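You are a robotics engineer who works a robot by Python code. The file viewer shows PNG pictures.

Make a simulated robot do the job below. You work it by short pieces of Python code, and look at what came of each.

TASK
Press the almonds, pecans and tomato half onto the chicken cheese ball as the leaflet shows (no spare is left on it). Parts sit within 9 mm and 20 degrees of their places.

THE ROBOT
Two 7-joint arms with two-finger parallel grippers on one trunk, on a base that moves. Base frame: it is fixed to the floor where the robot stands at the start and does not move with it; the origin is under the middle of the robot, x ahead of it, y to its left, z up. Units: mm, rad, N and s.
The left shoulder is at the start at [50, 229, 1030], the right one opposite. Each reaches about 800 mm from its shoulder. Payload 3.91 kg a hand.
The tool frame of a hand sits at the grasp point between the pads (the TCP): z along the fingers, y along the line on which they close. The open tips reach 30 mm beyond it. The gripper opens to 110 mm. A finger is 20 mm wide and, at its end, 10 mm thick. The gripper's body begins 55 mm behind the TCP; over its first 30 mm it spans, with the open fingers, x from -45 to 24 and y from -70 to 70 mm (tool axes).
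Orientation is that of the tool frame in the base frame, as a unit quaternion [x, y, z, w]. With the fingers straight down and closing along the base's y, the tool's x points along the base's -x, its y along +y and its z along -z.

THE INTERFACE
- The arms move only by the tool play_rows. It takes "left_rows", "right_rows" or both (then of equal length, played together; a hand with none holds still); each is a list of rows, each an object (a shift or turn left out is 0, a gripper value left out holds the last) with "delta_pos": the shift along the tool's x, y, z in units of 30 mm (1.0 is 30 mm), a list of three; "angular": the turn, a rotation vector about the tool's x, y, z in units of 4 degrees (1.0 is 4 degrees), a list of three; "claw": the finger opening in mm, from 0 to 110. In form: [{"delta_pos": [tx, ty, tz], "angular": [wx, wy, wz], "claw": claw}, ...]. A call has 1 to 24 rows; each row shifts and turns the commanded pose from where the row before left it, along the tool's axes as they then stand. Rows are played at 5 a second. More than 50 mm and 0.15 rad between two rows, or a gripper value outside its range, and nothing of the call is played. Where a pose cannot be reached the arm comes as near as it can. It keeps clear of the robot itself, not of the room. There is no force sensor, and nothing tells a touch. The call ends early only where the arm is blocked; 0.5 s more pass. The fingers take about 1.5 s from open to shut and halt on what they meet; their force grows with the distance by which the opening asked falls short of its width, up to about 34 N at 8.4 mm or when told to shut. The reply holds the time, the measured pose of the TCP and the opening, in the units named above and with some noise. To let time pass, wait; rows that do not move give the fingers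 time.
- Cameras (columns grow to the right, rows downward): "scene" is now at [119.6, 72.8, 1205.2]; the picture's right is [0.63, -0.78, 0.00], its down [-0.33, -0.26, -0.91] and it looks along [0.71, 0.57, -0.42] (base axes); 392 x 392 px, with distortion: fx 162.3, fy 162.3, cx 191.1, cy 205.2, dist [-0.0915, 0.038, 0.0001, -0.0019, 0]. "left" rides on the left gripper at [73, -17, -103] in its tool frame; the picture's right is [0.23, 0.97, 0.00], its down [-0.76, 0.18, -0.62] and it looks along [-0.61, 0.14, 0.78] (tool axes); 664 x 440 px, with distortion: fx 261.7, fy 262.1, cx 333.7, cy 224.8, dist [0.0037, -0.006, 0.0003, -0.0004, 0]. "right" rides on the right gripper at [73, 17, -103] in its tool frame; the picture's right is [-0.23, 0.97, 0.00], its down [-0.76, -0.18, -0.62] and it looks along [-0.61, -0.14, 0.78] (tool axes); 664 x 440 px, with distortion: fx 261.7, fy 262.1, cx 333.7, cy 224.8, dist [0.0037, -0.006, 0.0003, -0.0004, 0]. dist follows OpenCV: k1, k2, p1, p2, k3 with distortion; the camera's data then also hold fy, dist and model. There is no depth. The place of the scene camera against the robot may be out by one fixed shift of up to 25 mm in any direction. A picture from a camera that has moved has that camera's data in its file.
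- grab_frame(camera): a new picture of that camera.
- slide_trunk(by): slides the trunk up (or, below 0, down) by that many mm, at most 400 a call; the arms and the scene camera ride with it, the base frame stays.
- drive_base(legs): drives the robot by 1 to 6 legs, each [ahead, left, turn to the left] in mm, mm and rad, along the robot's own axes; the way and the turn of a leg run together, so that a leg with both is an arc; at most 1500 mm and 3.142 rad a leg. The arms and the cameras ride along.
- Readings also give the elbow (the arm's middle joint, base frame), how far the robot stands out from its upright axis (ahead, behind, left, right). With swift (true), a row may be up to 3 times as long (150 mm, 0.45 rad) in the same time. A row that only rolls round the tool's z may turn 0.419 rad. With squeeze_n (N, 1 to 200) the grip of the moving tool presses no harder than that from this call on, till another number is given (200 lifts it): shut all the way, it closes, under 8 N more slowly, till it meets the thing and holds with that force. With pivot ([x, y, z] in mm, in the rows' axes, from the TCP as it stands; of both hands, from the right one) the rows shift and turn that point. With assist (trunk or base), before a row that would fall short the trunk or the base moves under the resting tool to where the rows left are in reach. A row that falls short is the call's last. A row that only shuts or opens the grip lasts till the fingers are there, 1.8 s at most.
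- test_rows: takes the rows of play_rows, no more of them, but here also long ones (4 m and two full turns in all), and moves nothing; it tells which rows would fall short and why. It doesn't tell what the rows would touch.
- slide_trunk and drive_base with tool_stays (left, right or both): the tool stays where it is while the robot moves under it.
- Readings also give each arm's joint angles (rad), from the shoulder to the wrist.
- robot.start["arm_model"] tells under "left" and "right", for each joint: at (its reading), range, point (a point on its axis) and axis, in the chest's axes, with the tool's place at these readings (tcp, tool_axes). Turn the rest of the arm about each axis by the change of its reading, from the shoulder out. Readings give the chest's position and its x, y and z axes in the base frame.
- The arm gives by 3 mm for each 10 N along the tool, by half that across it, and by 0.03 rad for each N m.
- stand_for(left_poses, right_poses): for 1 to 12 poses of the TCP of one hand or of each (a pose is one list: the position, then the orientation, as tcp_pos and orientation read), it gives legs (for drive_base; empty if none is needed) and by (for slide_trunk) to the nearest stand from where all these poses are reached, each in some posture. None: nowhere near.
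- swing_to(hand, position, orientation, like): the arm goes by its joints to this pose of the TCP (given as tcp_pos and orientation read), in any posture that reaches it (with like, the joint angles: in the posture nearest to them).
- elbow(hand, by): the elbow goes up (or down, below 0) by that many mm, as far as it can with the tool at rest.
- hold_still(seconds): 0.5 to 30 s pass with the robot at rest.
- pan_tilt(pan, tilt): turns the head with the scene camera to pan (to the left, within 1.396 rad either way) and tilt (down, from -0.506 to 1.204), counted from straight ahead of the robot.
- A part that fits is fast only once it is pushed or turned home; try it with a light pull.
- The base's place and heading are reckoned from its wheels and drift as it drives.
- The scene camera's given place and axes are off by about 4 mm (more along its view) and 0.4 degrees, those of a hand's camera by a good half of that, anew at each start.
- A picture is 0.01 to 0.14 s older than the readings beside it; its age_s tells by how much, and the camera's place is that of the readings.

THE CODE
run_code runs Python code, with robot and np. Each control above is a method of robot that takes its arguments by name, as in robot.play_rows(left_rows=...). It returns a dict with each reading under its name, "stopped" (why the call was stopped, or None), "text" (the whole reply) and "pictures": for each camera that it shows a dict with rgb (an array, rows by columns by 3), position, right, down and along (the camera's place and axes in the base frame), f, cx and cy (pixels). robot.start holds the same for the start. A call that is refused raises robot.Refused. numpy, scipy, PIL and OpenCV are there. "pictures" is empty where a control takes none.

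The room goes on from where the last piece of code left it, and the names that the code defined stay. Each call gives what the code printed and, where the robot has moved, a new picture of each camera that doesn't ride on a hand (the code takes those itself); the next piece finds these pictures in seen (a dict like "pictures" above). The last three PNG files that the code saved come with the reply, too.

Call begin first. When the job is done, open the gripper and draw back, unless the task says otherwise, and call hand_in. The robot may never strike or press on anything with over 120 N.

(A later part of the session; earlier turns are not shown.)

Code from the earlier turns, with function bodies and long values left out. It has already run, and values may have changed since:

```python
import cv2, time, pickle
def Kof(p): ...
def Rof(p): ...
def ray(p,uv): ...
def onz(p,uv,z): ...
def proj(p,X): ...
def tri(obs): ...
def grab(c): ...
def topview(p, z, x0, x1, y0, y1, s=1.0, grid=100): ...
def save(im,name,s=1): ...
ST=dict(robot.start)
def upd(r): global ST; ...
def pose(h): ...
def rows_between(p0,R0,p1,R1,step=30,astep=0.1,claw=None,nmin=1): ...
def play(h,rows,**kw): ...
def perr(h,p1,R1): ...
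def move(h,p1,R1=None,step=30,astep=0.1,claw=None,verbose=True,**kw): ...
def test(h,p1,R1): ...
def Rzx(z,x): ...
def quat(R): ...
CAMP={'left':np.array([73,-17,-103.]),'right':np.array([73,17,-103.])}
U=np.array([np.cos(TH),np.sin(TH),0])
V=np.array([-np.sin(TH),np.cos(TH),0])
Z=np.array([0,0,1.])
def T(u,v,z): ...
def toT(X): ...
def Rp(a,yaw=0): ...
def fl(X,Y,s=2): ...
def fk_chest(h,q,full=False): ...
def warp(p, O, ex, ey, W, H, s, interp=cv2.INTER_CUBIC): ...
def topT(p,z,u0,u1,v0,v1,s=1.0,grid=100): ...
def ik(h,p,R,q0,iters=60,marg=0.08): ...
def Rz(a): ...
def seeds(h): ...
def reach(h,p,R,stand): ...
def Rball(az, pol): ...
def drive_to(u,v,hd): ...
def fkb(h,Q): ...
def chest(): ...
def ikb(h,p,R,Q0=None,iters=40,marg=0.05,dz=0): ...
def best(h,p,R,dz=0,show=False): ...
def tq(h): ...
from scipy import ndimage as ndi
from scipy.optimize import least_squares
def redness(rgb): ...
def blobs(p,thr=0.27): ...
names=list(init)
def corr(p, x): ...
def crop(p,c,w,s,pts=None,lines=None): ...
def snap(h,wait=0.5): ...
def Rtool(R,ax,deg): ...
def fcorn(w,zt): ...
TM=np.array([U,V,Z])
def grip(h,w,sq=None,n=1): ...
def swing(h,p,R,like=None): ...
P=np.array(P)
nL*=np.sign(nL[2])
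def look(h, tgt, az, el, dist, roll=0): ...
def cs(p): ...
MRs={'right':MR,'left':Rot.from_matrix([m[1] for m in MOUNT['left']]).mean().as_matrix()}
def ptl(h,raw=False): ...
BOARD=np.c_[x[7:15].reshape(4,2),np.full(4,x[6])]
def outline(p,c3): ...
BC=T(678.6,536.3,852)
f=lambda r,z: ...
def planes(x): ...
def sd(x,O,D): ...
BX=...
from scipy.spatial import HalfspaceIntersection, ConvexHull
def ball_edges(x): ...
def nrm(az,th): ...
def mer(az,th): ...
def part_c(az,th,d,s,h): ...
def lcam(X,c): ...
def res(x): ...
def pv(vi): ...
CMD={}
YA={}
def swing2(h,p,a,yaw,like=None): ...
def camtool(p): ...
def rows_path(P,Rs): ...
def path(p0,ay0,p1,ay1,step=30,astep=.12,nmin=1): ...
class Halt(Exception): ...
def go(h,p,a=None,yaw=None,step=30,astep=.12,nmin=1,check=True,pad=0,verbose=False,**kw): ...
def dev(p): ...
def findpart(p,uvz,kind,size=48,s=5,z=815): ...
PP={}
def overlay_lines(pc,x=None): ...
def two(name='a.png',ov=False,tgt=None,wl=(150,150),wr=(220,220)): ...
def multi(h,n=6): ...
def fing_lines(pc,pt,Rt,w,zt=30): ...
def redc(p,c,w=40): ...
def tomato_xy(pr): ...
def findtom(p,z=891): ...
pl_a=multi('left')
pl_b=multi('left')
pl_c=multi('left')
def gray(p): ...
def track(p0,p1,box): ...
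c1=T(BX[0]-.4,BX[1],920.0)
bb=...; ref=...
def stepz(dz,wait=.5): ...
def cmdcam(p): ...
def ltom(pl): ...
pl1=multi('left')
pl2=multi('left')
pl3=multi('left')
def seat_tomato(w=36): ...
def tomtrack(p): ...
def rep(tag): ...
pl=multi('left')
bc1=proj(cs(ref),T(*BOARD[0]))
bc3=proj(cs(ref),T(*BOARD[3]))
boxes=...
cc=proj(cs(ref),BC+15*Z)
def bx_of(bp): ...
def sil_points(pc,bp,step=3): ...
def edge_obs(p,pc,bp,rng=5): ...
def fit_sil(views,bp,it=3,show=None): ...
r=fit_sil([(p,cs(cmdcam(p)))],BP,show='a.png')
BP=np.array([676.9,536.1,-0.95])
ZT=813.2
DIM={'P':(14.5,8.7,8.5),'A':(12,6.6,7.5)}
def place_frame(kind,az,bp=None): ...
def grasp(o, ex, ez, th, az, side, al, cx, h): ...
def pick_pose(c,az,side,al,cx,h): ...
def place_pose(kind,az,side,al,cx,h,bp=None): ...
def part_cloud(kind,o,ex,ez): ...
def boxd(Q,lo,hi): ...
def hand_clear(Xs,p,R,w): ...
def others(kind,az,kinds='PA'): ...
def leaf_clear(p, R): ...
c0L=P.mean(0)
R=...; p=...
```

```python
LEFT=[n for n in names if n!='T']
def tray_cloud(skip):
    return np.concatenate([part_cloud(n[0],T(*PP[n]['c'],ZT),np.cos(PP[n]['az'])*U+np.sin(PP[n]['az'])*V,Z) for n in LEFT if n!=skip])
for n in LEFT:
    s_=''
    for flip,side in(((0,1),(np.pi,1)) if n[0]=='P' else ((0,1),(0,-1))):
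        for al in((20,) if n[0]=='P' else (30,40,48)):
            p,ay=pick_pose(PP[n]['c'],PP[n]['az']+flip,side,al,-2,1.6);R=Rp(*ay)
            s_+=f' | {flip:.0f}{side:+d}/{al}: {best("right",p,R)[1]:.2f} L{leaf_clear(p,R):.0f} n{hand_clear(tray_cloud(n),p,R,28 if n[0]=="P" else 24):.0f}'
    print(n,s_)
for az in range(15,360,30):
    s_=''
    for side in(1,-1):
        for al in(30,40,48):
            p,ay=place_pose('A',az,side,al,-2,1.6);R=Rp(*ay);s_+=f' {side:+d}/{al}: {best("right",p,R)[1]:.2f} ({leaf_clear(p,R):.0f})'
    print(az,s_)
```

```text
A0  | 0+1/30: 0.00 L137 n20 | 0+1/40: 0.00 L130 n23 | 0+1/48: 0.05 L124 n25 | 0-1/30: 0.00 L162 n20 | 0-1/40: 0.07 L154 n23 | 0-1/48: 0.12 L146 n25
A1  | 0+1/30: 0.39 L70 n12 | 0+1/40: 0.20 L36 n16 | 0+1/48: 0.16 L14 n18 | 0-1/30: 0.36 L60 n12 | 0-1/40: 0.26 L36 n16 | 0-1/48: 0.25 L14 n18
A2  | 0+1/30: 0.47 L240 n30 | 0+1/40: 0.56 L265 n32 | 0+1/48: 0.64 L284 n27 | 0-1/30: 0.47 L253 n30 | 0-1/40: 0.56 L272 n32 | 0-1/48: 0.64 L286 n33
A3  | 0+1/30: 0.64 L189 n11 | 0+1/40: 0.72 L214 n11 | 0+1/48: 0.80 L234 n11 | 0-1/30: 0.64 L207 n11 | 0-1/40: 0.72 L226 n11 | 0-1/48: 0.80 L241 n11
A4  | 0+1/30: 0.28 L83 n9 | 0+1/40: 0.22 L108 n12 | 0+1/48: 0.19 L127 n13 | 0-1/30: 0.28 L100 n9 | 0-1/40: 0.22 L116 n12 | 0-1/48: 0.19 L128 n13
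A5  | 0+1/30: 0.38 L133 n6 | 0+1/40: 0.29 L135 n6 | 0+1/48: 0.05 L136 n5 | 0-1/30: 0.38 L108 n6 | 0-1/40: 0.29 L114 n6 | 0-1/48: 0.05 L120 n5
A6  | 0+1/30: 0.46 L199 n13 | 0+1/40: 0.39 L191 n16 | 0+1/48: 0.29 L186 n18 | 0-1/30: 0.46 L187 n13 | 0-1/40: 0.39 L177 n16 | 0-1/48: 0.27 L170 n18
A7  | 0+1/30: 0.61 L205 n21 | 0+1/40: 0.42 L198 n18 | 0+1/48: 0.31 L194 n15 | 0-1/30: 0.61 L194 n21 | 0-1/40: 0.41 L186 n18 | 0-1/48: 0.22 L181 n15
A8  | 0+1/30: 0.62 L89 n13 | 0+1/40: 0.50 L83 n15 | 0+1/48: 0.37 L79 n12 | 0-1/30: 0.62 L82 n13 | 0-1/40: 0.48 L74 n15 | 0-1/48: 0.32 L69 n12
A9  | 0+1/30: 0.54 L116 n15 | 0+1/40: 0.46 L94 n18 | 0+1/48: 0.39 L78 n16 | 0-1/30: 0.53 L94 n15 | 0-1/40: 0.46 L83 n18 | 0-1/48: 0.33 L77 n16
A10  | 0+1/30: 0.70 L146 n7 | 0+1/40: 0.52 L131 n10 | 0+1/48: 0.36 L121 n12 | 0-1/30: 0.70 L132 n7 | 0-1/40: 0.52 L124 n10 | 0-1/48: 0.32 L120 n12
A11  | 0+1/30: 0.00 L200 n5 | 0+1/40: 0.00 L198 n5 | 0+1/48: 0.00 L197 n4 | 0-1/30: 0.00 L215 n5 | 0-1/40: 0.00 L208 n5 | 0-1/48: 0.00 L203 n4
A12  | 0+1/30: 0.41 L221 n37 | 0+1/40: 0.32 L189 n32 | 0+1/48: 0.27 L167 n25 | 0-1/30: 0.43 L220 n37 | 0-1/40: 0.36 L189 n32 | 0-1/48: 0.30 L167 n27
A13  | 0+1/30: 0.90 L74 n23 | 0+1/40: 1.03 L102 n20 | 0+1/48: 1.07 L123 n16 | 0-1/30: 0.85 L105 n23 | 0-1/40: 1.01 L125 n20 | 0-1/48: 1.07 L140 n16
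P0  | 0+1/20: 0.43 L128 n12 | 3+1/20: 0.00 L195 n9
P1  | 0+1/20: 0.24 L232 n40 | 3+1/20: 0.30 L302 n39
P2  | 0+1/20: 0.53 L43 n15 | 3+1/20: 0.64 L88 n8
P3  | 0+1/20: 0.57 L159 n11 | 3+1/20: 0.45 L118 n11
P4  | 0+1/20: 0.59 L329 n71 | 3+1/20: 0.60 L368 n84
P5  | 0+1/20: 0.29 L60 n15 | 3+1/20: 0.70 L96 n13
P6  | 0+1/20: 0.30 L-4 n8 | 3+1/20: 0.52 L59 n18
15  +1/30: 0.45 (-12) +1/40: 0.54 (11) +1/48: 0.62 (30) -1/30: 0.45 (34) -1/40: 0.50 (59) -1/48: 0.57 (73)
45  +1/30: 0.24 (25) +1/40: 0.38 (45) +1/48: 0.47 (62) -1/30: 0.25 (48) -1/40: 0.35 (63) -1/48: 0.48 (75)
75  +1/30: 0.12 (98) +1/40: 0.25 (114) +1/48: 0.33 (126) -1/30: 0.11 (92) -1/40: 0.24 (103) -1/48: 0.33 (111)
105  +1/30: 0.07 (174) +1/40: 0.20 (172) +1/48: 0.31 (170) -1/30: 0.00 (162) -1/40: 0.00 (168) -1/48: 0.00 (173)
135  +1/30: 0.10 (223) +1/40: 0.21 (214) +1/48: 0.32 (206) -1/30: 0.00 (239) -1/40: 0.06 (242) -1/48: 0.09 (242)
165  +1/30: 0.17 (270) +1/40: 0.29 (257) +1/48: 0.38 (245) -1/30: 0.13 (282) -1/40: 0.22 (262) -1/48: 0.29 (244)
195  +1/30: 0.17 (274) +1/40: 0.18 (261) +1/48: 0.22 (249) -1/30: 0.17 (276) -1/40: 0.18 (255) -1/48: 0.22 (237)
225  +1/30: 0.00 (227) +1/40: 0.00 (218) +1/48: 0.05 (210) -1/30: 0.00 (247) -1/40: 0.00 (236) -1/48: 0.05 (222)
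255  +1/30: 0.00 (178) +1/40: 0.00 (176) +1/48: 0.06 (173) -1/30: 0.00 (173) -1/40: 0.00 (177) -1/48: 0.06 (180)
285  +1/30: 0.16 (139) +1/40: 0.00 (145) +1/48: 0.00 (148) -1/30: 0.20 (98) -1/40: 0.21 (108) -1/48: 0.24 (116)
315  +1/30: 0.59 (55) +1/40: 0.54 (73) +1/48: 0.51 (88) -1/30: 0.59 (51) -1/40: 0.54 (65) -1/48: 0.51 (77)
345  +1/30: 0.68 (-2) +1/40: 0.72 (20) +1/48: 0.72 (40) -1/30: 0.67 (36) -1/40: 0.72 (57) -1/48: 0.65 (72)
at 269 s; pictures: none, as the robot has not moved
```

```python
ZTR=985
def follow(P,Rs,q):
    q=np.array(q,float);m=9
    for p,R in zip(P,Rs):
        Q,el,mg=ikb('right',p,R,Q0=q,iters=25,marg=0.02)
        if not len(Q): return None,-1
        q=Q[0];m=min(m,3.0-abs(q[6]))
    return q,m
def route(p1,ay1):
    # waypoints from the commanded pose to p1, by way of the open front of the table
    p0=CMD['right'][0];t0=toT(p0);t1=toT(p1);W=[]
    z=max(ZTR,0)
    W.append(T(t0[0],t0[1],max(t0[2],z)))
    if (t0[1]-380)*(t1[1]-380)<0: W.append(T(740,330,z+10))
    W.append(T(t1[0],t1[1],max(t1[2],z)))
    d=np.r_[0,np.cumsum([np.linalg.norm(b-a) for a,b in zip(W[:-1],W[1:])])];d=d/d[-1] if d[-1]>1e-6 else np.linspace(0,1,len(d))
    out=[(w,(YA['right'][0]+(ay1[0]-YA['right'][0])*s,YA['right'][1]+(ay1[1]-YA['right'][1])*s)) for w,s in zip(W,d)]
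    return out+[(np.array(p1),ay1)]
def plan(p1,ay1,extra=None):
    res_=[]
    for k in(-2,-1,0,1):
        ay=(ay1[0],(ay1[1]+np.pi)%(2*np.pi)-np.pi+2*np.pi*k)
        if not -6.5<ay[1]<2.8: continue
        W=route(p1,ay);P_,Rs=[],[];p0,ay0=CMD['right'][0],YA['right']
        for w,a in W:
            a_,b_=path(p0,ay0,w,a,60,.25);P_+=a_[1:];Rs+=b_[1:];p0,ay0=w,a
        q,m=follow(P_,Rs,ST['right_joint angles'])
        if q is None: continue
        res_.append((3-abs(q[6]),W,min(leaf_clear(p,R) for p,R in zip(P_,Rs)),q))
    if not res_: raise Halt('no route')
    return max(res_,key=lambda r:r[0])
def travel(p1,ay1):
    m,W,lc,q=plan(p1,ay1)
    if lc<22: raise Halt(f'leaflet clearance {lc}')
    for i,(w,a) in enumerate(W):
        if np.linalg.norm(w-CMD['right'][0])<.5 and np.allclose(a,YA['right']): continue
        go('right',w,a[0],a[1],step=35 if i<len(W)-1 else 25,astep=.13)
    return W[-1][1]
def unwrap(ay): return (ay[0],ay[1]+2*np.pi*np.round((YA['right'][1]-ay[1])/2/np.pi))
def adiff(a,b,per=2*np.pi): return (a-b+per/2)%per-per/2
HELD={}
def measure(n,az,c,p):
    r=findpart(cmdcam(p),c,n[0],size=44,z=816)
    d=adiff(r['az'],az,np.pi)
    return r,r['c'],az+d
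def pick(n,side,al,flip=0,cx=-2,h=1.6,sq=12):
    k=n[0];c=PP[n]['c'];az=PP[n]['az']+flip
    p,ay=pick_pose(c,az,side,al,cx,h)
    grip('right',42,sq=sq)
    travel(p+28*Z,ay)
    s1=snap('right');r,c2,az2=measure(n,az,c,s1)
    print(n,'hover: moved',(c2-c).round(1),round(np.degrees(az2-az),1),'L,W',round(r['L'],1),round(r['W'],1),'skew',round(r['skew'],2),'tip ok',np.cos(r['az']-az)>0)
    if np.linalg.norm(c2-c)>5 or abs(az2-az)>.3 or r['area']<(170 if k=='A' else 290): save(s1['rgb'],'a.png',2);raise Halt('part looks different')
    if side>0: c,az=c2,az2
    else: c,az=(c+c2)/2,az2
    p,ay=pick_pose(c,az,side,al,cx,h);ay=unwrap(ay)
    grip('right',29 if k=='P' else 25)
    go('right',p+7*Z,*ay,step=12);go('right',p,*ay,step=3.5)
    s2=snap('right');r2,c3,az3=measure(n,az,c,s2);ex=np.array([np.cos(az),np.sin(az)]);ey=np.array([-ex[1],ex[0]])
    print('  down: along, across',round((c3-c)@ex,1),round((c3-c)@ey,1),'turn',round(np.degrees(az3-az),1),'dev',dev(s2)[0])
    if abs((c3-c)@ex)>1.5 and side>0:
        c=c+ex*((c3-c)@ex);p,_=pick_pose(c,az,side,al,cx,h);go('right',p+2*Z,check=False);go('right',p,check=False)
        s2=snap('right');r2,c3,az3=measure(n,az,c,s2);print('  again',round((c3-c)@ex,1),round((c3-c)@ey,1))
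    w=grip('right',0,sq=sq);s3=snap('right');r3,c4,az4=measure(n,az,c,s3)
    go('right',p+6*Z,step=3,check=False);go('right',p+35*Z,step=15);s4=snap('right')
    print('  shut',w,ST['right_opening'],'along',round((c4-c)@ex,1),'turn',round(np.degrees(az4-az),1))
    HELD.clear();HELD.update(n=n,k=k,side=side,al=al,cx=cx-((c4-c)@ex if side>0 else 0),h=h,w=ST['right_opening'],pic=s4)
    im=np.hstack([crop(q,(337,190),(80,80),4)[::-1,::-1] for q in (s1,s2,s3,s4)])
    if n in LEFT: LEFT.remove(n)
    return im
save(pick('P1',1,25,flip=np.pi),'a.png');print(ST['right_joint angles'])
```

```text
P1 hover: moved [-1.   0.1] 1.8 L,W 28.5 19.2 skew 0.1 tip ok True
  down: along, across 0.7 0.3 turn 0.4 dev [-0.77  1.47 -1.06]
  shut 17.0 16.9 along 0.9 turn -3.6
[1.374, 2.086, -1.616, 2.276, -1.815, 0.934, 0.41]
at 285 s; pictures: scene, a.png
```

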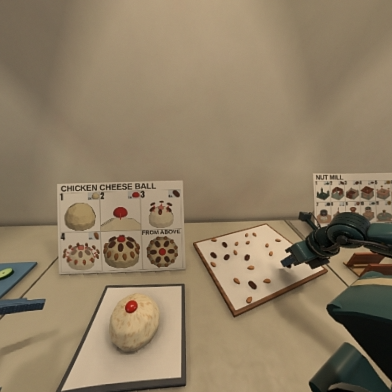

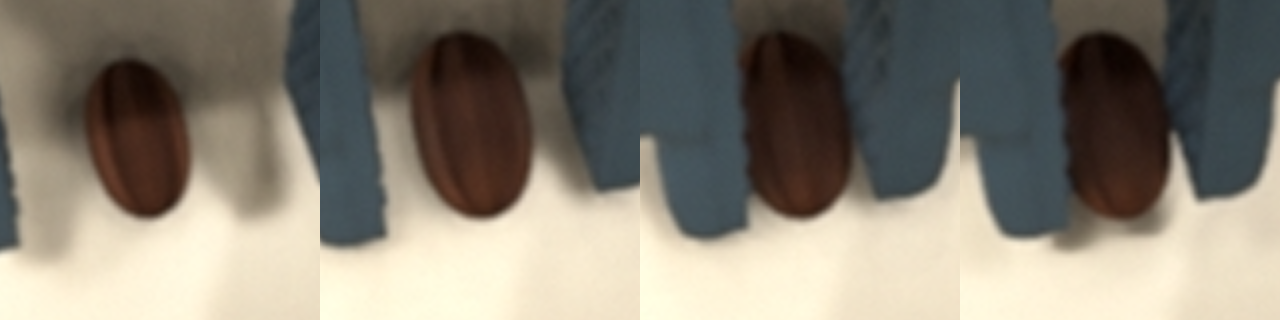

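```python
def tgt_pose(az,bp=None): return place_pose(HELD['k'],az,HELD['side'],HELD['al'],HELD['cx'],HELD['h'],bp)
def hover(az,off=10):
    p,ay=tgt_pose(az);o,ex,ez,th,a=place_frame(HELD['k'],az)
    travel(p+off*ez+25*Z,ay);go('right',p+off*ez,step=12)
    HELD['az']=az
    s=snap('right');print('hover',az,'dev',dev(s)[0],'open',ST['right_opening'],'q',ST['right_joint angles']);return s
def part_lines(pc,kind,o,ex,ez,col=(0,255,0)):
    uv=proj(pc,part_cloud(kind,o,ex,ez));h=ConvexHull(uv).vertices;return [(uv[np.r_[h,h[0]]],col)]
s=hover(210)
print(fit_sil([(s,cs(cmdcam(s)))],BP,show='b.png'))
pl=multi('left');o,ex,ez,th,a=place_frame('P',210)
L=part_lines(cs(pl),'P',o+10*ez,ex,ez)+overlay_lines(cs(pl),bx_of(BP))
save(np.hstack([crop(pl,proj(cs(pl),o+10*ez),(64,64),10,None,l)[::-1,::-1] for l in (None,L)]),'a.png')
```

```text
hover 210 dev [-0.74  0.39 -0.31] open 16.5 q [1.546, 0.363, -1.529, 2.258, -1.735, 1.649, -1.358]
(array([676.293, 534.945,  -0.95 ]), [67], np.float64(0.38), np.float64(-0.33))
at 295 s; pictures: scene, b.png, a.png
```

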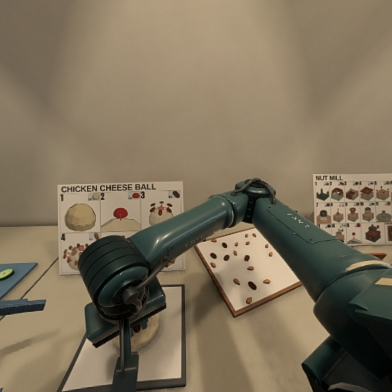

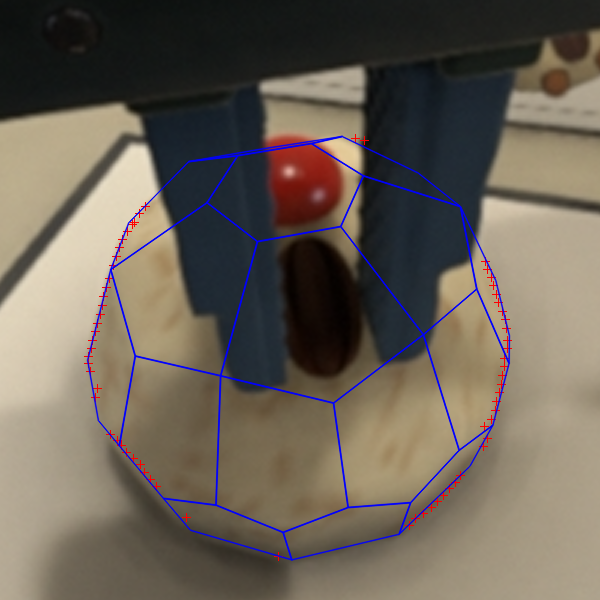

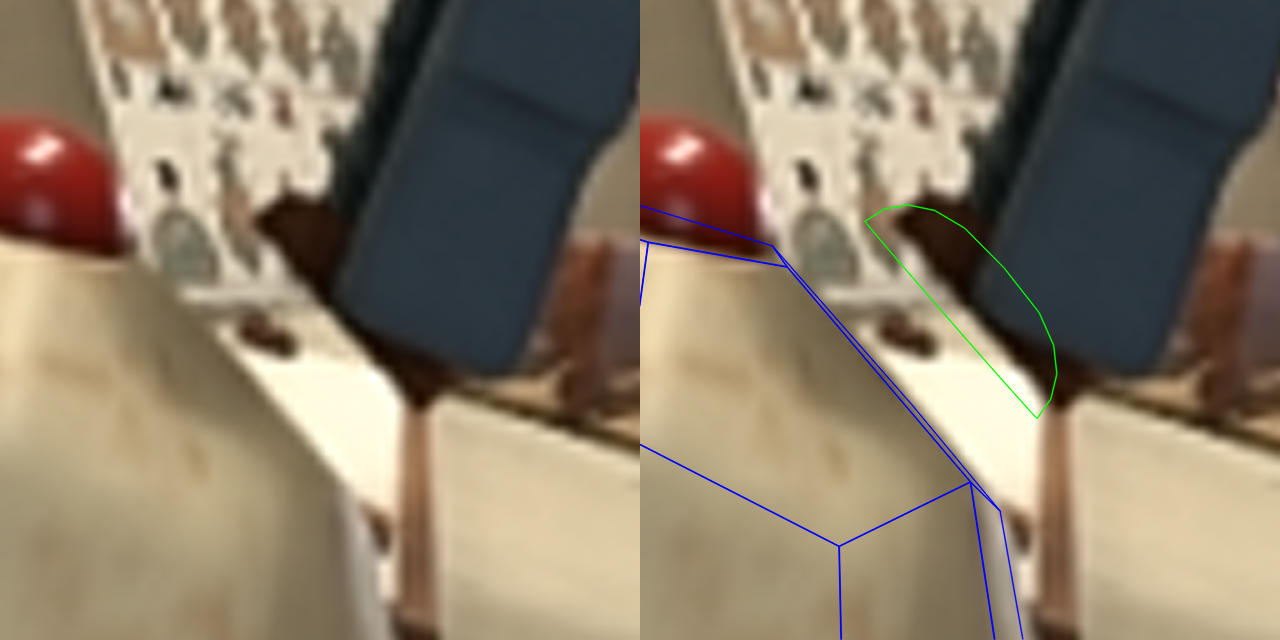

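```python
def fing_side(pc,pt,Rt,w,col):
    L=[]
    for sy in(-1,1):
        for y in (w/2,w/2+10):
            Cc=np.array([[-10,sy*y,0],[-10,sy*y,30],[10,sy*y,30],[10,sy*y,0]]);L.append((proj(pc,Cc@Rt.T+pt),col))
    return L
L=fing_side(cs(pl),*CMD['right'],16.7,(0,255,0))+overlay_lines(cs(pl),bx_of(BP))
L2=fing_side(cs(pl),*camtool(s),16.7,(255,255,0))
save(np.hstack([crop(pl,proj(cs(pl),o+10*ez),(64,64),10,None,l)[::-1,::-1] for l in (L,L2)]),'a.png')
print(toT(cs(pl)['position']),toT(cs(ref)['position']),{k:track(ref,pl,b).round(2).tolist() for k,b in boxes.items()})
for q in (ref,pl): print(proj(cs(q),BOARD@TM).round(1).tolist())
print(fit_sil([(pl,cs(pl))],BP,show='b.png'),ST['chest position'])
```

```text
[542.467 818.83  918.619] [542.467 818.83  918.619] {'ball': [-12.6, -1.51], 'board0': [0.03, -0.03], 'board3': [0.04, 0.24], 'leaflet': [0.0, -0.01]}
[[497.0, 97.6], [366.8, 117.2], [298.7, -30.3], [241.9, 66.6]]
[[497.1, 97.6], [366.9, 117.2], [298.7, -30.3], [241.9, 66.6]]
(array([676.527, 534.805,  -0.95 ]), [54], np.float64(0.17), np.float64(-0.2)) [207.6, 499.1, 1098.0]
at 295 s; pictures: a.png, b.png
```

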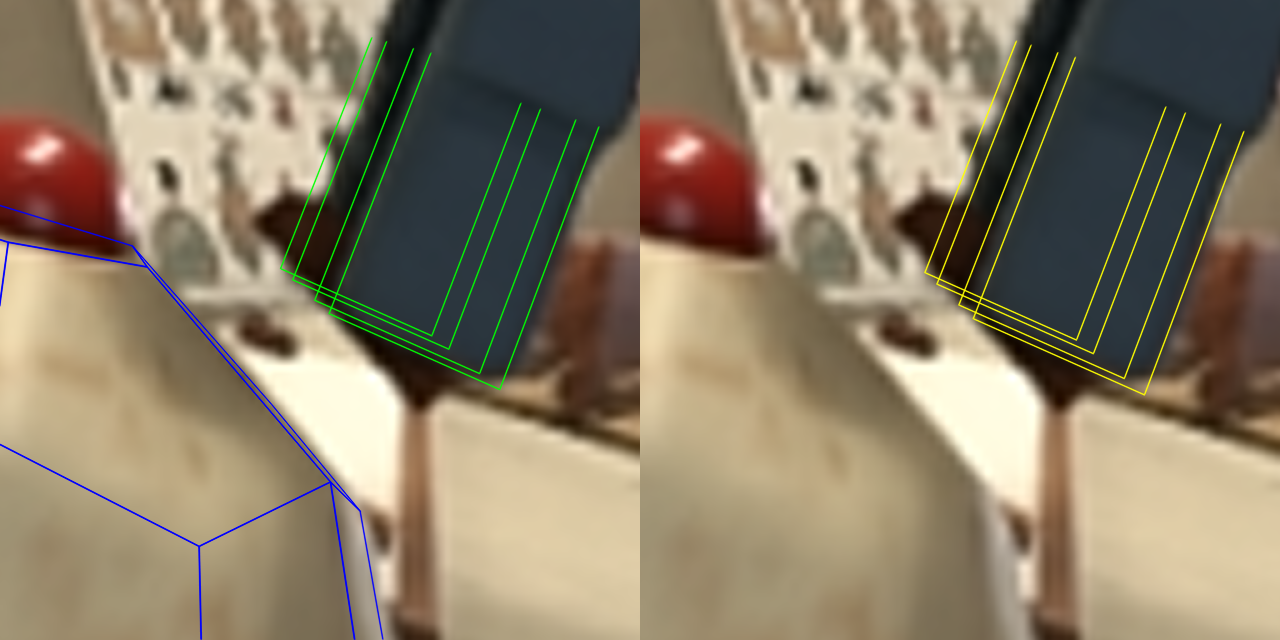

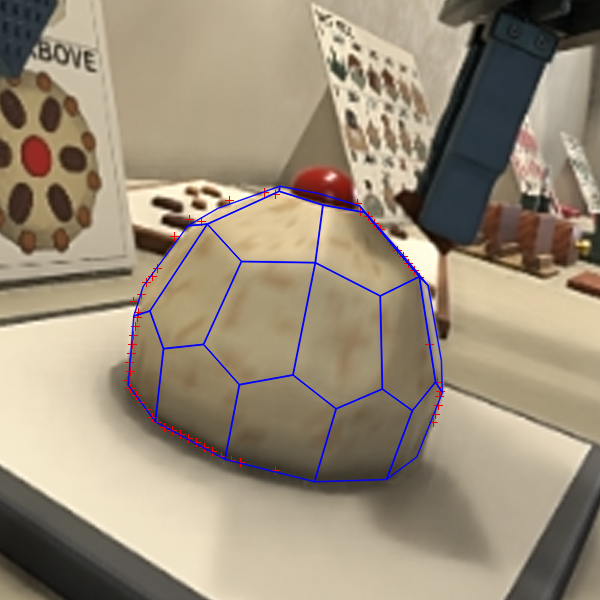

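```python
BP[:2]=(676.5,535.2)
def press(dirpol,need=2.8,maxover=8,watch=None):
    az=HELD['az'];k=HELD['k'];p,ay=tgt_pose(az);ay=unwrap(ay);o,ex,ez,th,a=place_frame(k,az)
    d=nrm(np.degrees(a),dirpol)@TM
    go('right',p+5*ez,*ay,step=4);base=[dev(snap('right',0))[0]@TM@d]
    go('right',p+3*ez,check=False);base.append(dev(snap('right',0))[0]@TM@d)
    go('right',p,step=1.5,check=False);b=np.mean(base);over=0;lg=[]
    while True:
        s=snap('right',.5);lag=dev(s)[0]@TM@d-b;lg.append((over,round(lag,1)))
        if watch is not None: watch(over,s)
        if (lag>=need and over>=2.9) or over>=maxover: break
        over+=1.5;go('right',p-over*d,check=False)
    s=snap('right',1.0);print('  press',lg,'final lag',round(dev(s)[0]@TM@d-b,1),'base',np.round(base,1),'open',ST['right_opening'])
    HELD.update(p=p,d=d,ez=ez,over=over);return s
def release(extra=5.5):
    w=grip('right',HELD['w']+extra);s1=snap('right',.5)
    zt=CMD['right'][1][:,2];ez=HELD['ez'];u_=ez-zt;u_/=np.linalg.norm(u_)
    p0=CMD['right'][0];go('right',p0+9*u_,step=9,check=False);go('right',p0+30*u_,step=12,check=False)
    s2=snap('right');return s1,s2
WL=[]
def wl(over,s): WL.append(multi('left',3))
s1=press(22,watch=wl);pl1=multi('left')
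s2,s3=release();pl2=multi('left')
save(np.vstack([np.hstack([crop(q,(337,190),(108,108),4)[::-1,::-1] for q in (s1,s2,s3)]),np.hstack([crop(q,proj(cs(q),o),(54,54),8)[::-1,::-1] for q in (WL[0],pl1,pl2)])]),'a.png')
print([track(WL[0],q,bb).round(2) for q in WL+[pl1,pl2]])
```

```text
press [(0, np.float64(0.4)), (1.5, np.float64(0.6)), (3.0, np.float64(2.1)), (4.5, np.float64(3.7))] final lag 4.3 base [-0.6 -0.7] open 16.5
[array([0., 0.]), array([-0.06, -0.75]), array([ 0.35, -0.74]), array([ 0.57, -0.8 ]), array([ 0.59, -0.84]), array([-0.22, -0.72])]
at 305 s; pictures: scene, a.png
```

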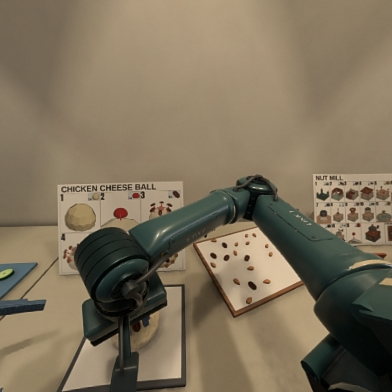

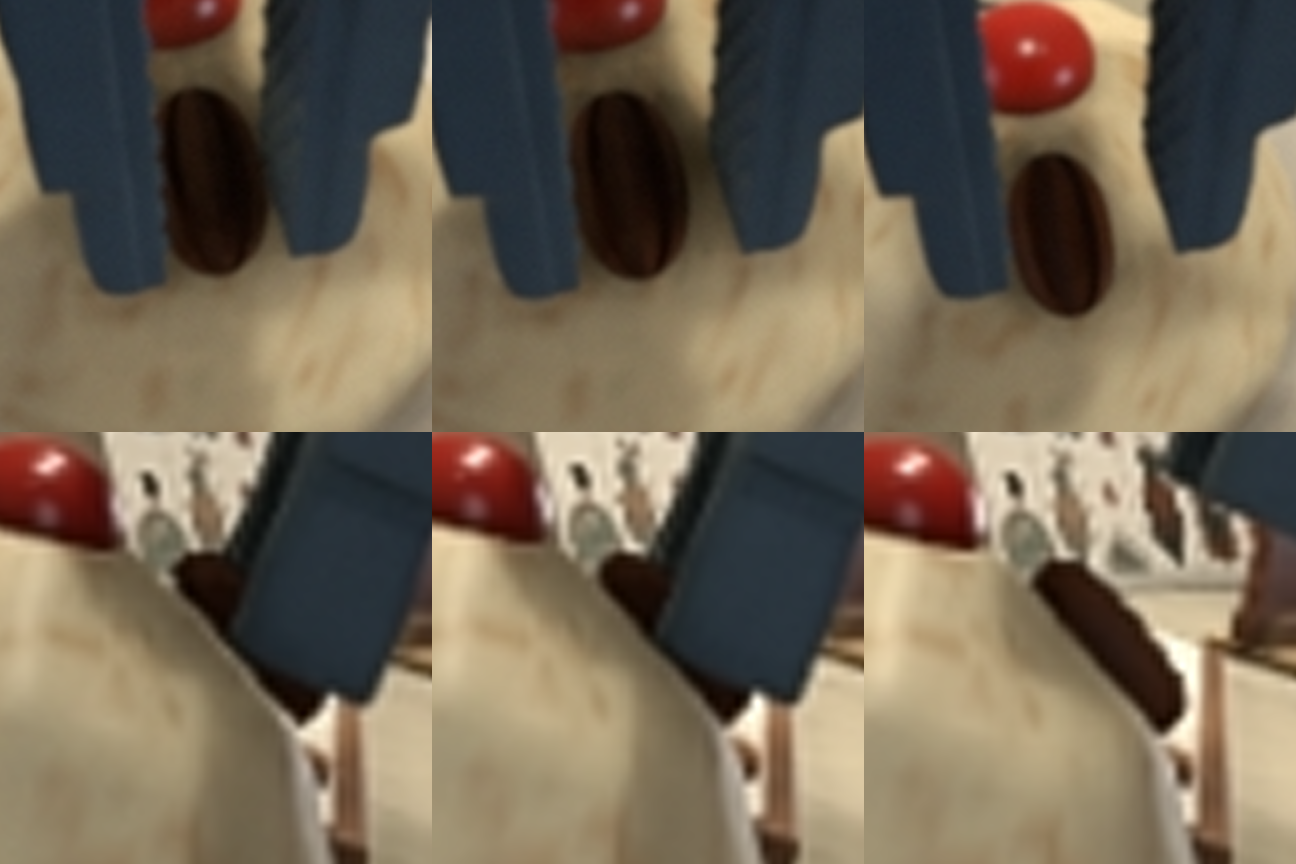

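```python
pp=HELD['p']+1.0*HELD['ez'];yd=CMD['right'][1][:,1]
grip('right',30)
go('right',pp+10*Z,step=10);go('right',pp,step=4,check=False);go('right',pp-2.5*yd,check=False)
q0=multi('right');bxp=(326,158,348,176);bxb=(290,105,400,148)
def rep2(tag):
    upd(robot.hold_still(seconds=.7));p=multi('right',4)
    print(tag,ST['right_opening'],'pecan',track(q0,p,(328,150,350,178)).round(2),'ball',track(q0,p,bxb).round(2),'tomato',(redc(p,(345,228),22)[0]-redc(q0,(345,228),22)[0]).round(2));return p
ims=[q0]
for w in (22,30,20,30,18.5,30):
    grip('right',w,sq=1);ims.append(rep2(str(w)))
save(np.hstack([crop(q,(337,175),(110,150),3,[([(328,150),(350,178),bxb[:2],bxb[2:]],(0,255,0))])[::-1,::-1] for q in (ims[0],ims[3],ims[5],ims[6])]),'a.png')
```

```text
22 20.8 pecan [ 0.9  -0.96] ball [-1.76  1.05] tomato [-2.37  5.89]
30 29.6 pecan [ 1.84 -3.36] ball [-1.87  1.15] tomato [0.64 5.63]
20 19.8 pecan [ 1.01 -1.11] ball [-1.8   1.07] tomato [-3.46  5.99]
30 30.0 pecan [ 1.83 -3.27] ball [-1.88  1.14] tomato [0.64 5.62]
18.5 21.8 pecan [ 2.   -2.42] ball [-1.87  1.11] tomato [-2.23  5.88]
30 30.1 pecan [ 1.81 -3.22] ball [-1.89  1.12] tomato [0.65 5.63]
at 316 s; pictures: scene, a.png
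```

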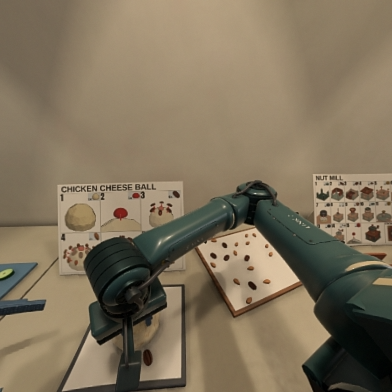

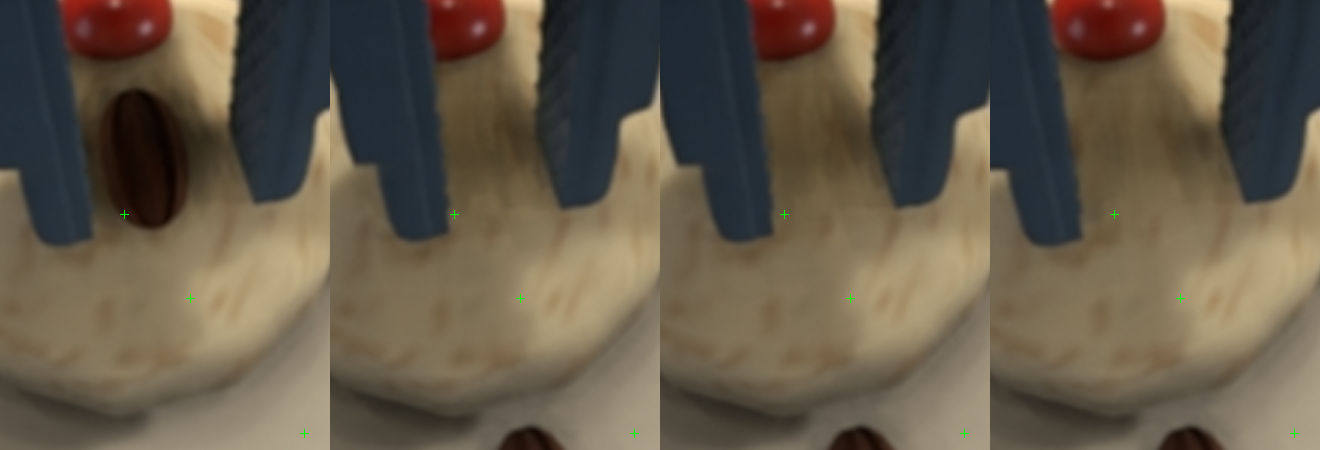

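```python
p0=CMD['right'][0];go('right',p0+35*Z,step=12)
grip('right',60,sq=12)
a_,y_=YA['right'];R=Rp(-10,y_)
tg=T(BP[0]-45,BP[1]-25,1075)-R@CAMP['right'];print(toT(tg));go('right',tg,-10,y_)
p=snap('right');save(p['rgb'][:300][::-1,::-1].copy(),'a.png',2)
print(fit_sil([(p,cs(cmdcam(p)))],BP),findtom(cmdcam(p),888.5))
save(topT(cs(cmdcam(p)),815,570,720,440,590,5,10),'b.png')
```

```text
[686.966 521.562 960.888]
(array([678.318, 536.2  ,  -0.95 ]), [117], np.float64(0.39), np.float64(0.14)) [678.592 535.553]
at 320 s; pictures: scene, a.png, b.png
```

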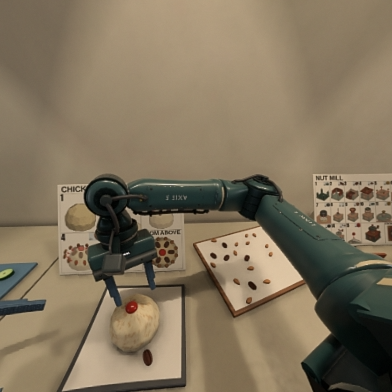

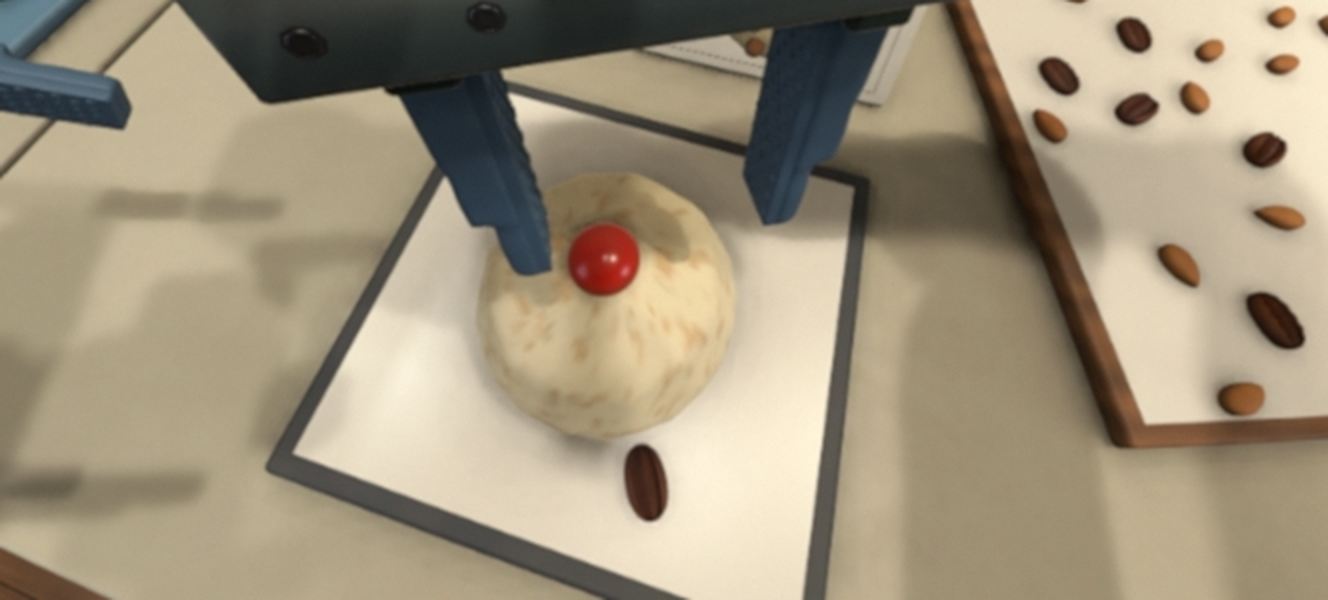

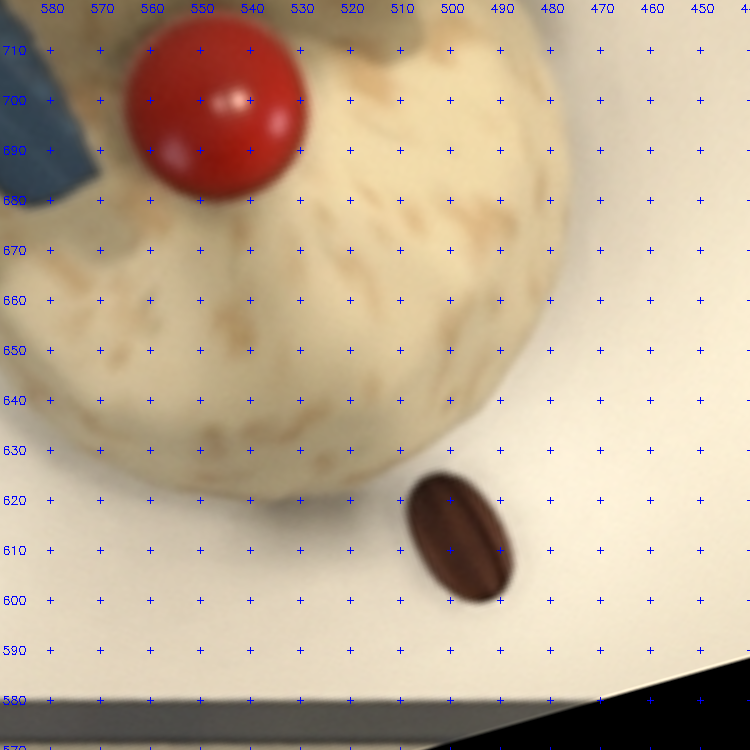

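```python
BP[:2]=(678.3,536.1)
r=findpart(cmdcam(p),(612.5,498),'P',size=34,z=816);print(r['c'],np.degrees(r['az']),r['L'],r['W']);save(r['im'],'a.png')
PP['P1']=r;LEFT.append('P1')
def ball_cloud():
    C=[]
    for n,v in ball_edges(bx_of(BP)):
        c=v[:-1].mean(0)
        for a,b in zip(v[:-1],v[1:]):
            for s in np.linspace(0,1,8):
                for t in(0,.33,.66): C.append((a+(b-a)*s)*(1-t)+c*t)
    return np.r_[np.array(C)@TM,others('P',0,'')]
Bc=ball_cloud()
for flip in(0,np.pi):
    for side in (1,-1):
        for al,cx in((0,-10),(0,-13),(12,-5),(20,-3)):
            p_,ay=pick_pose(r['c'],r['az']+flip,side,al,cx,2.2);R=Rp(*ay);print(round(flip),side,al,cx,round(best('right',p_,R)[1],2),round(hand_clear(Bc,p_,R,30),1),round(hand_clear(Bc,p_+28*Z,R,42),1))
```

```text
[612.56  498.222] -149.77675467095185 27.021486774397925 15.763253406205227
0 1 0 -10 0.3 8.4 13.3
0 1 0 -13 0.31 5.6 10.7
0 1 12 -5 0.44 4.4 17.6
0 1 20 -3 0.54 -4.2 13.3
0 -1 0 -10 0.3 8.4 13.3
0 -1 0 -13 0.31 5.6 10.7
0 -1 12 -5 0.44 8.9 17.6
0 -1 20 -3 0.54 7.7 19.4
3 1 0 -10 0.3 8.4 13.3
3 1 0 -13 0.29 11.4 15.8
3 1 12 -5 0.18 7.4 10.6
3 1 20 -3 0.12 5.9 10.6
3 -1 0 -10 0.3 8.4 13.3
3 -1 0 -13 0.29 11.4 15.8
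3 -1 12 -5 0.18 7.4 10.6
3 -1 20 -3 0.12 5.9 10.6
at 320 s; pictures: a.png
```

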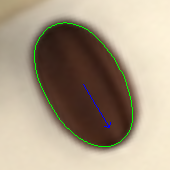

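```python
save(pick('P1',1,0,flip=0,cx=-10,h=2.2),'a.png')
s=hover(330);r=fit_sil([(s,cs(cmdcam(s)))],BP,show='b.png');print(r)
```

```text
P1 hover: moved [-1.5 -0.3] -2.9 L,W 30.1 19.9 skew 0.06 tip ok True
  down: along, across -5.3 -1.2 turn 9.4 dev [-0.34  1.01 -0.74]
  again -4.2 -1.0
  shut 16.4 16.4 along -0.4 turn -3.8
hover 330 dev [ 0.55 -0.27  1.76] open 16.5 q [1.772, 0.66, -1.937, 1.798, -0.846, 1.089, 1.801]
(array([677.054, 535.655,  -0.95 ]), [107], np.float64(0.39), np.float64(-0.39))
at 344 s; pictures: scene, a.png, b.png
```

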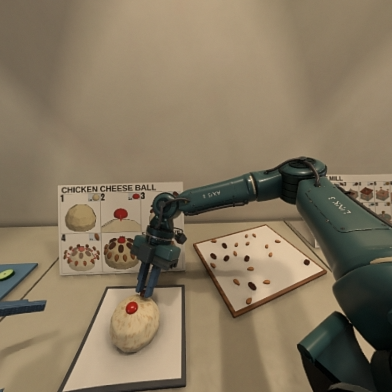

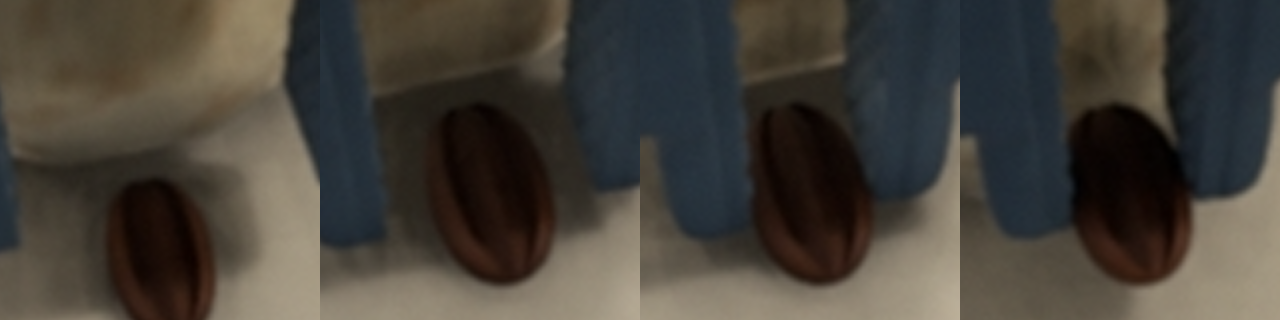

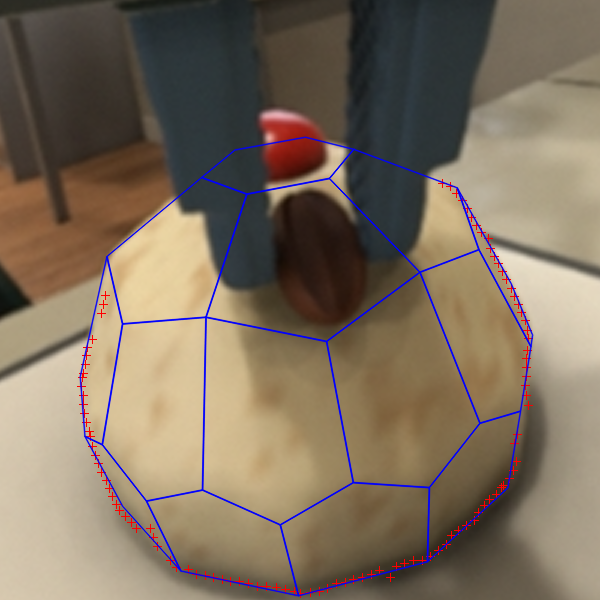

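```python
def partmask(im,kind):
    f=cv2.GaussianBlur(im.astype('f4'),(0,0),2)+3
    rg=(f[...,0]-f[...,1])/(f[...,0]+f[...,1])
    m=rg>.135
    if kind=='P': m|=(f[...,0]>f[...,2]+2)&(f[...,1]<30)
    return ndi.binary_fill_holes(ndi.binary_opening(ndi.binary_closing(m,iterations=3),iterations=5))
def findin(pc,o,ex,ey,kind,size=44,s=5):
    # outline of the part nearest to o in the plane (ex, ey); answers in these axes
    im=warp(pc,o+size/2*ex+size/2*ey,-ey,-ex,size,size,s);m=partmask(im,kind)
    lab,n=ndi.label(m);c=size*s/2
    if n==0: return None
    i=min(range(1,n+1),key=lambda i:np.linalg.norm(np.array(ndi.center_of_mass(lab==i))-c)+(1e3 if (lab==i).sum()<60*s*s else 0))
    yy,xx=np.nonzero(lab==i);Q=np.c_[size/2-(yy+.5)/s,size/2-(xx+.5)/s]
    c=Q.mean(0);w,v=np.linalg.eigh(np.cov((Q-c).T));t=v[:,1];l=(Q-c)@t
    if (l**3).mean()<0: t=-t;l=-l
    cv2.drawContours(im,cv2.findContours((lab==i).astype(np.uint8),cv2.RETR_EXTERNAL,cv2.CHAIN_APPROX_NONE)[0],-1,(0,255,0),1)
    px=lambda q:(int((size/2-q[1])*s),int((size/2-q[0])*s))
    cv2.arrowedLine(im,px(c),px(c+t*10),(0,0,255),1);cv2.drawMarker(im,px((0,0)),(255,255,0),cv2.MARKER_CROSS,8)
    return dict(c=c,az=np.arctan2(t[1],t[0]),L=np.ptp(l),W=np.ptp((Q-c)@v[:,0]),area=len(Q)/s/s,skew=(l**3).mean()/l.std()**3,im=im)
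def findpart(p,uvz,kind,size=44,s=5,z=816):
    r=findin(cs(p),T(uvz[0],uvz[1],z),U,V,kind,size,s)
    if r: r['c']=r['c']+uvz[:2]
    return r
def inhand(p,H=None):
    H=HELD if H is None else H
    pt,ay=pick_pose((0,0),0,H['side'],H['al'],H['cx'],H['h']);R=Rp(*ay)
    q=dict(p);q['position']=pt+R@CAMP['right'];q['right'],q['down'],q['along']=(R@MRs['right']).T
    r=findin(cs(q),T(0,0,ZT+3),U,V,H['k'])
    r['turn']=np.degrees(adiff(r['az'],0,np.pi));return r
ims=[]
for q in (HELD['pic'],s):
    r=inhand(q);print(r['c'].round(1),round(r['turn'],1),round(r['L'],1),round(r['W'],1));ims.append(r['im'])
save(np.hstack(ims),'a.png',2);print({k:v for k,v in HELD.items() if k!='pic'})
```

```text
[6.5 0.1] -1.4 28.9 17.6
[7.2 0. ] -1.8 28.9 17.4
{'n': 'P1', 'k': 'P', 'side': 1, 'al': 0, 'cx': np.float64(-9.566750953528024), 'h': 2.2, 'w': 16.4, 'az': 330}
at 344 s; pictures: a.png
```

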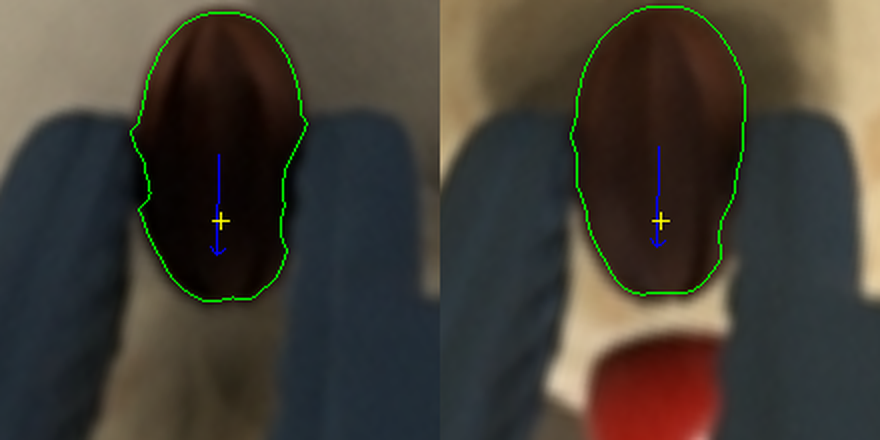

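```python
HELD['cx']-=6.9
BP[:2]=(677.5,535.8)
p_,ay=tgt_pose(330);print('clear of tomato',hand_clear(others('P',0,''),p_,Rp(*ay),23))
go('right',p_+10*place_frame('P',330)[2],step=8)
s1=press(30);s2,s3=release()
save(np.hstack([crop(q,(337,185),(108,130),4)[::-1,::-1] for q in (s1,s2,s3)]),'a.png')
DONE={('P',330):'P1'}
```

```text
clear of tomato 9.276321727969352
  press [(0, np.float64(1.7)), (1.5, np.float64(3.2)), (3.0, np.float64(4.6))] final lag 4.6 base [-0.9  0.5] open 16.7
at 353 s; pictures: scene, a.png
```

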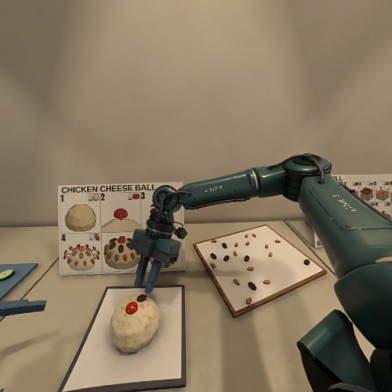

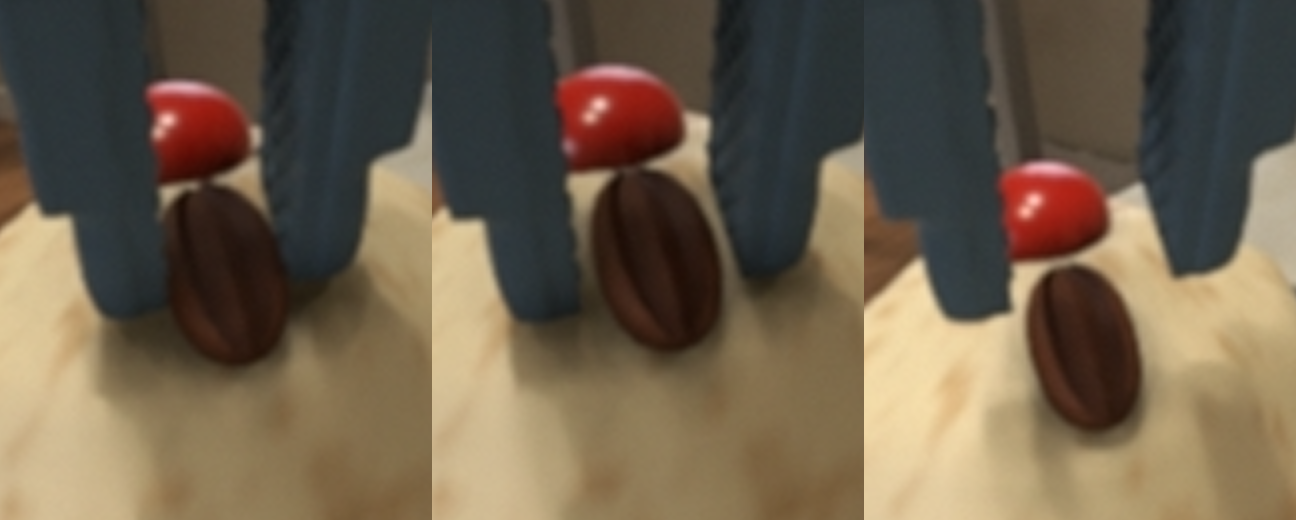

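```python
def pick2(n,side,al,flip=0,cx=-2,h=2.2,sq=12):
    im=pick(n,side,al,flip,cx,h,sq);HELD['cx']=cx
    r=inhand(HELD['pic']);print('  in hand',r['c'].round(1),'turn',round(r['turn'],1),'L,W',round(r['L'],1),round(r['W'],1),'tip',round(np.degrees(r['az'])))
    lo,hi=(15,19) if n[0]=='P' else (10.5,15)
    if not(lo<HELD['w']<hi) or abs(r['c'][0])>4 or abs(r['turn'])>9: save(np.hstack([im,cv2.resize(r['im'],(320,320))]),'a.png');raise Halt('grasp looks wrong')
    if side>0: HELD['cx']=cx-r['c'][0]
    return np.hstack([im[:,320:],cv2.resize(r['im'],(320,320))])
def relocate(s,maxd=4):
    r=fit_sil([(s,cs(cmdcam(s)))],BP);d=r[0][:2]-BP[:2];print('  ball',r[0][:2].round(1),r[1:],'shift',d.round(1))
    if r[1][0]<35 or np.linalg.norm(d)>maxd: fit_sil([(s,cs(cmdcam(s)))],BP,show='b.png');raise Halt('ball not where expected')
    BP[:2]=r[0][:2]
def do_pecan(n,flip,az,side=1,al=25):
    im=pick2(n,side,al,flip)
    s=hover(az);relocate(s)
    r=inhand(s);print('  in hand at hover',r['c'].round(1),round(r['turn'],1))
    s1=press(22);s2,s3=release();DONE[('P',az)]=n
    save(np.vstack([im,np.hstack([crop(q,(337,185),(107,107),3)[:320,:320][::-1,::-1] for q in (s,s1,s2,s3)])]),'a.png')
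do_pecan('P4',0,270)
```

```text
P4 hover: moved [1.  1.4] 5.1 L,W 27.2 17.3 skew 0.01 tip ok True
  down: along, across -0.8 -0.4 turn -0.6 dev [ 0.21 -1.15  0.01]
  shut 16.9 16.9 along -0.8 turn -1.9
  in hand [-0.6  1.1] turn -2.7 L,W 27.8 15.6 tip 177
hover 270 dev [-1.02 -1.89 -0.77] open 0.0 q [1.723, 0.641, -1.723, 2.255, -1.587, 1.29, -2.677]
  ball [677.8 535.5] ([91], np.float64(0.52), np.float64(-0.21)) shift [ 0.3 -0.3]
Traceback (most recent call last):
  File "code76", line 19, in <module>
    do_pecan('P4',0,270)
    ~~~~~~~~^^^^^^^^^^^^
  File "code76", line 16, in do_pecan
    r=inhand(s);print('  in hand at hover',r['c'].round(1),round(r['turn'],1))
  File "code74", line 30, in inhand
    r['turn']=np.degrees(adiff(r['az'],0,np.pi));return r
                               ~^^^^^^
TypeError: 'NoneType' object is not subscriptable
at 383 s; pictures: scene
```

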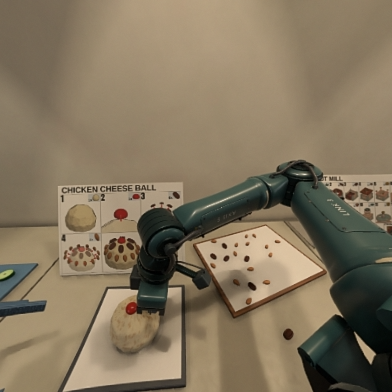

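```python
S=seen['scene'];print(toT(onz(S,(288,334),800)))
go('right',CMD['right'][0]+40*Z,step=15)
grip('right',50)
X=toT(onz(S,(288,334),800))
travel(T(X[0]+60,X[1]+20,930),(-12,-0.3))
p=snap('right');save(p['rgb'][:300][::-1,::-1].copy(),'a.png',2)
save(topT(cs(cmdcam(p)),802,X[0]-70,X[0]+70,X[1]-70,X[1]+70,5,10),'b.png');print(ST['right_joint angles'])
```

```text
[655.183 170.861 800.   ]
[1.854, 1.705, -1.758, 2.321, -1.323, 1.712, -1.792]
at 391 s; pictures: scene, a.png, b.png
```

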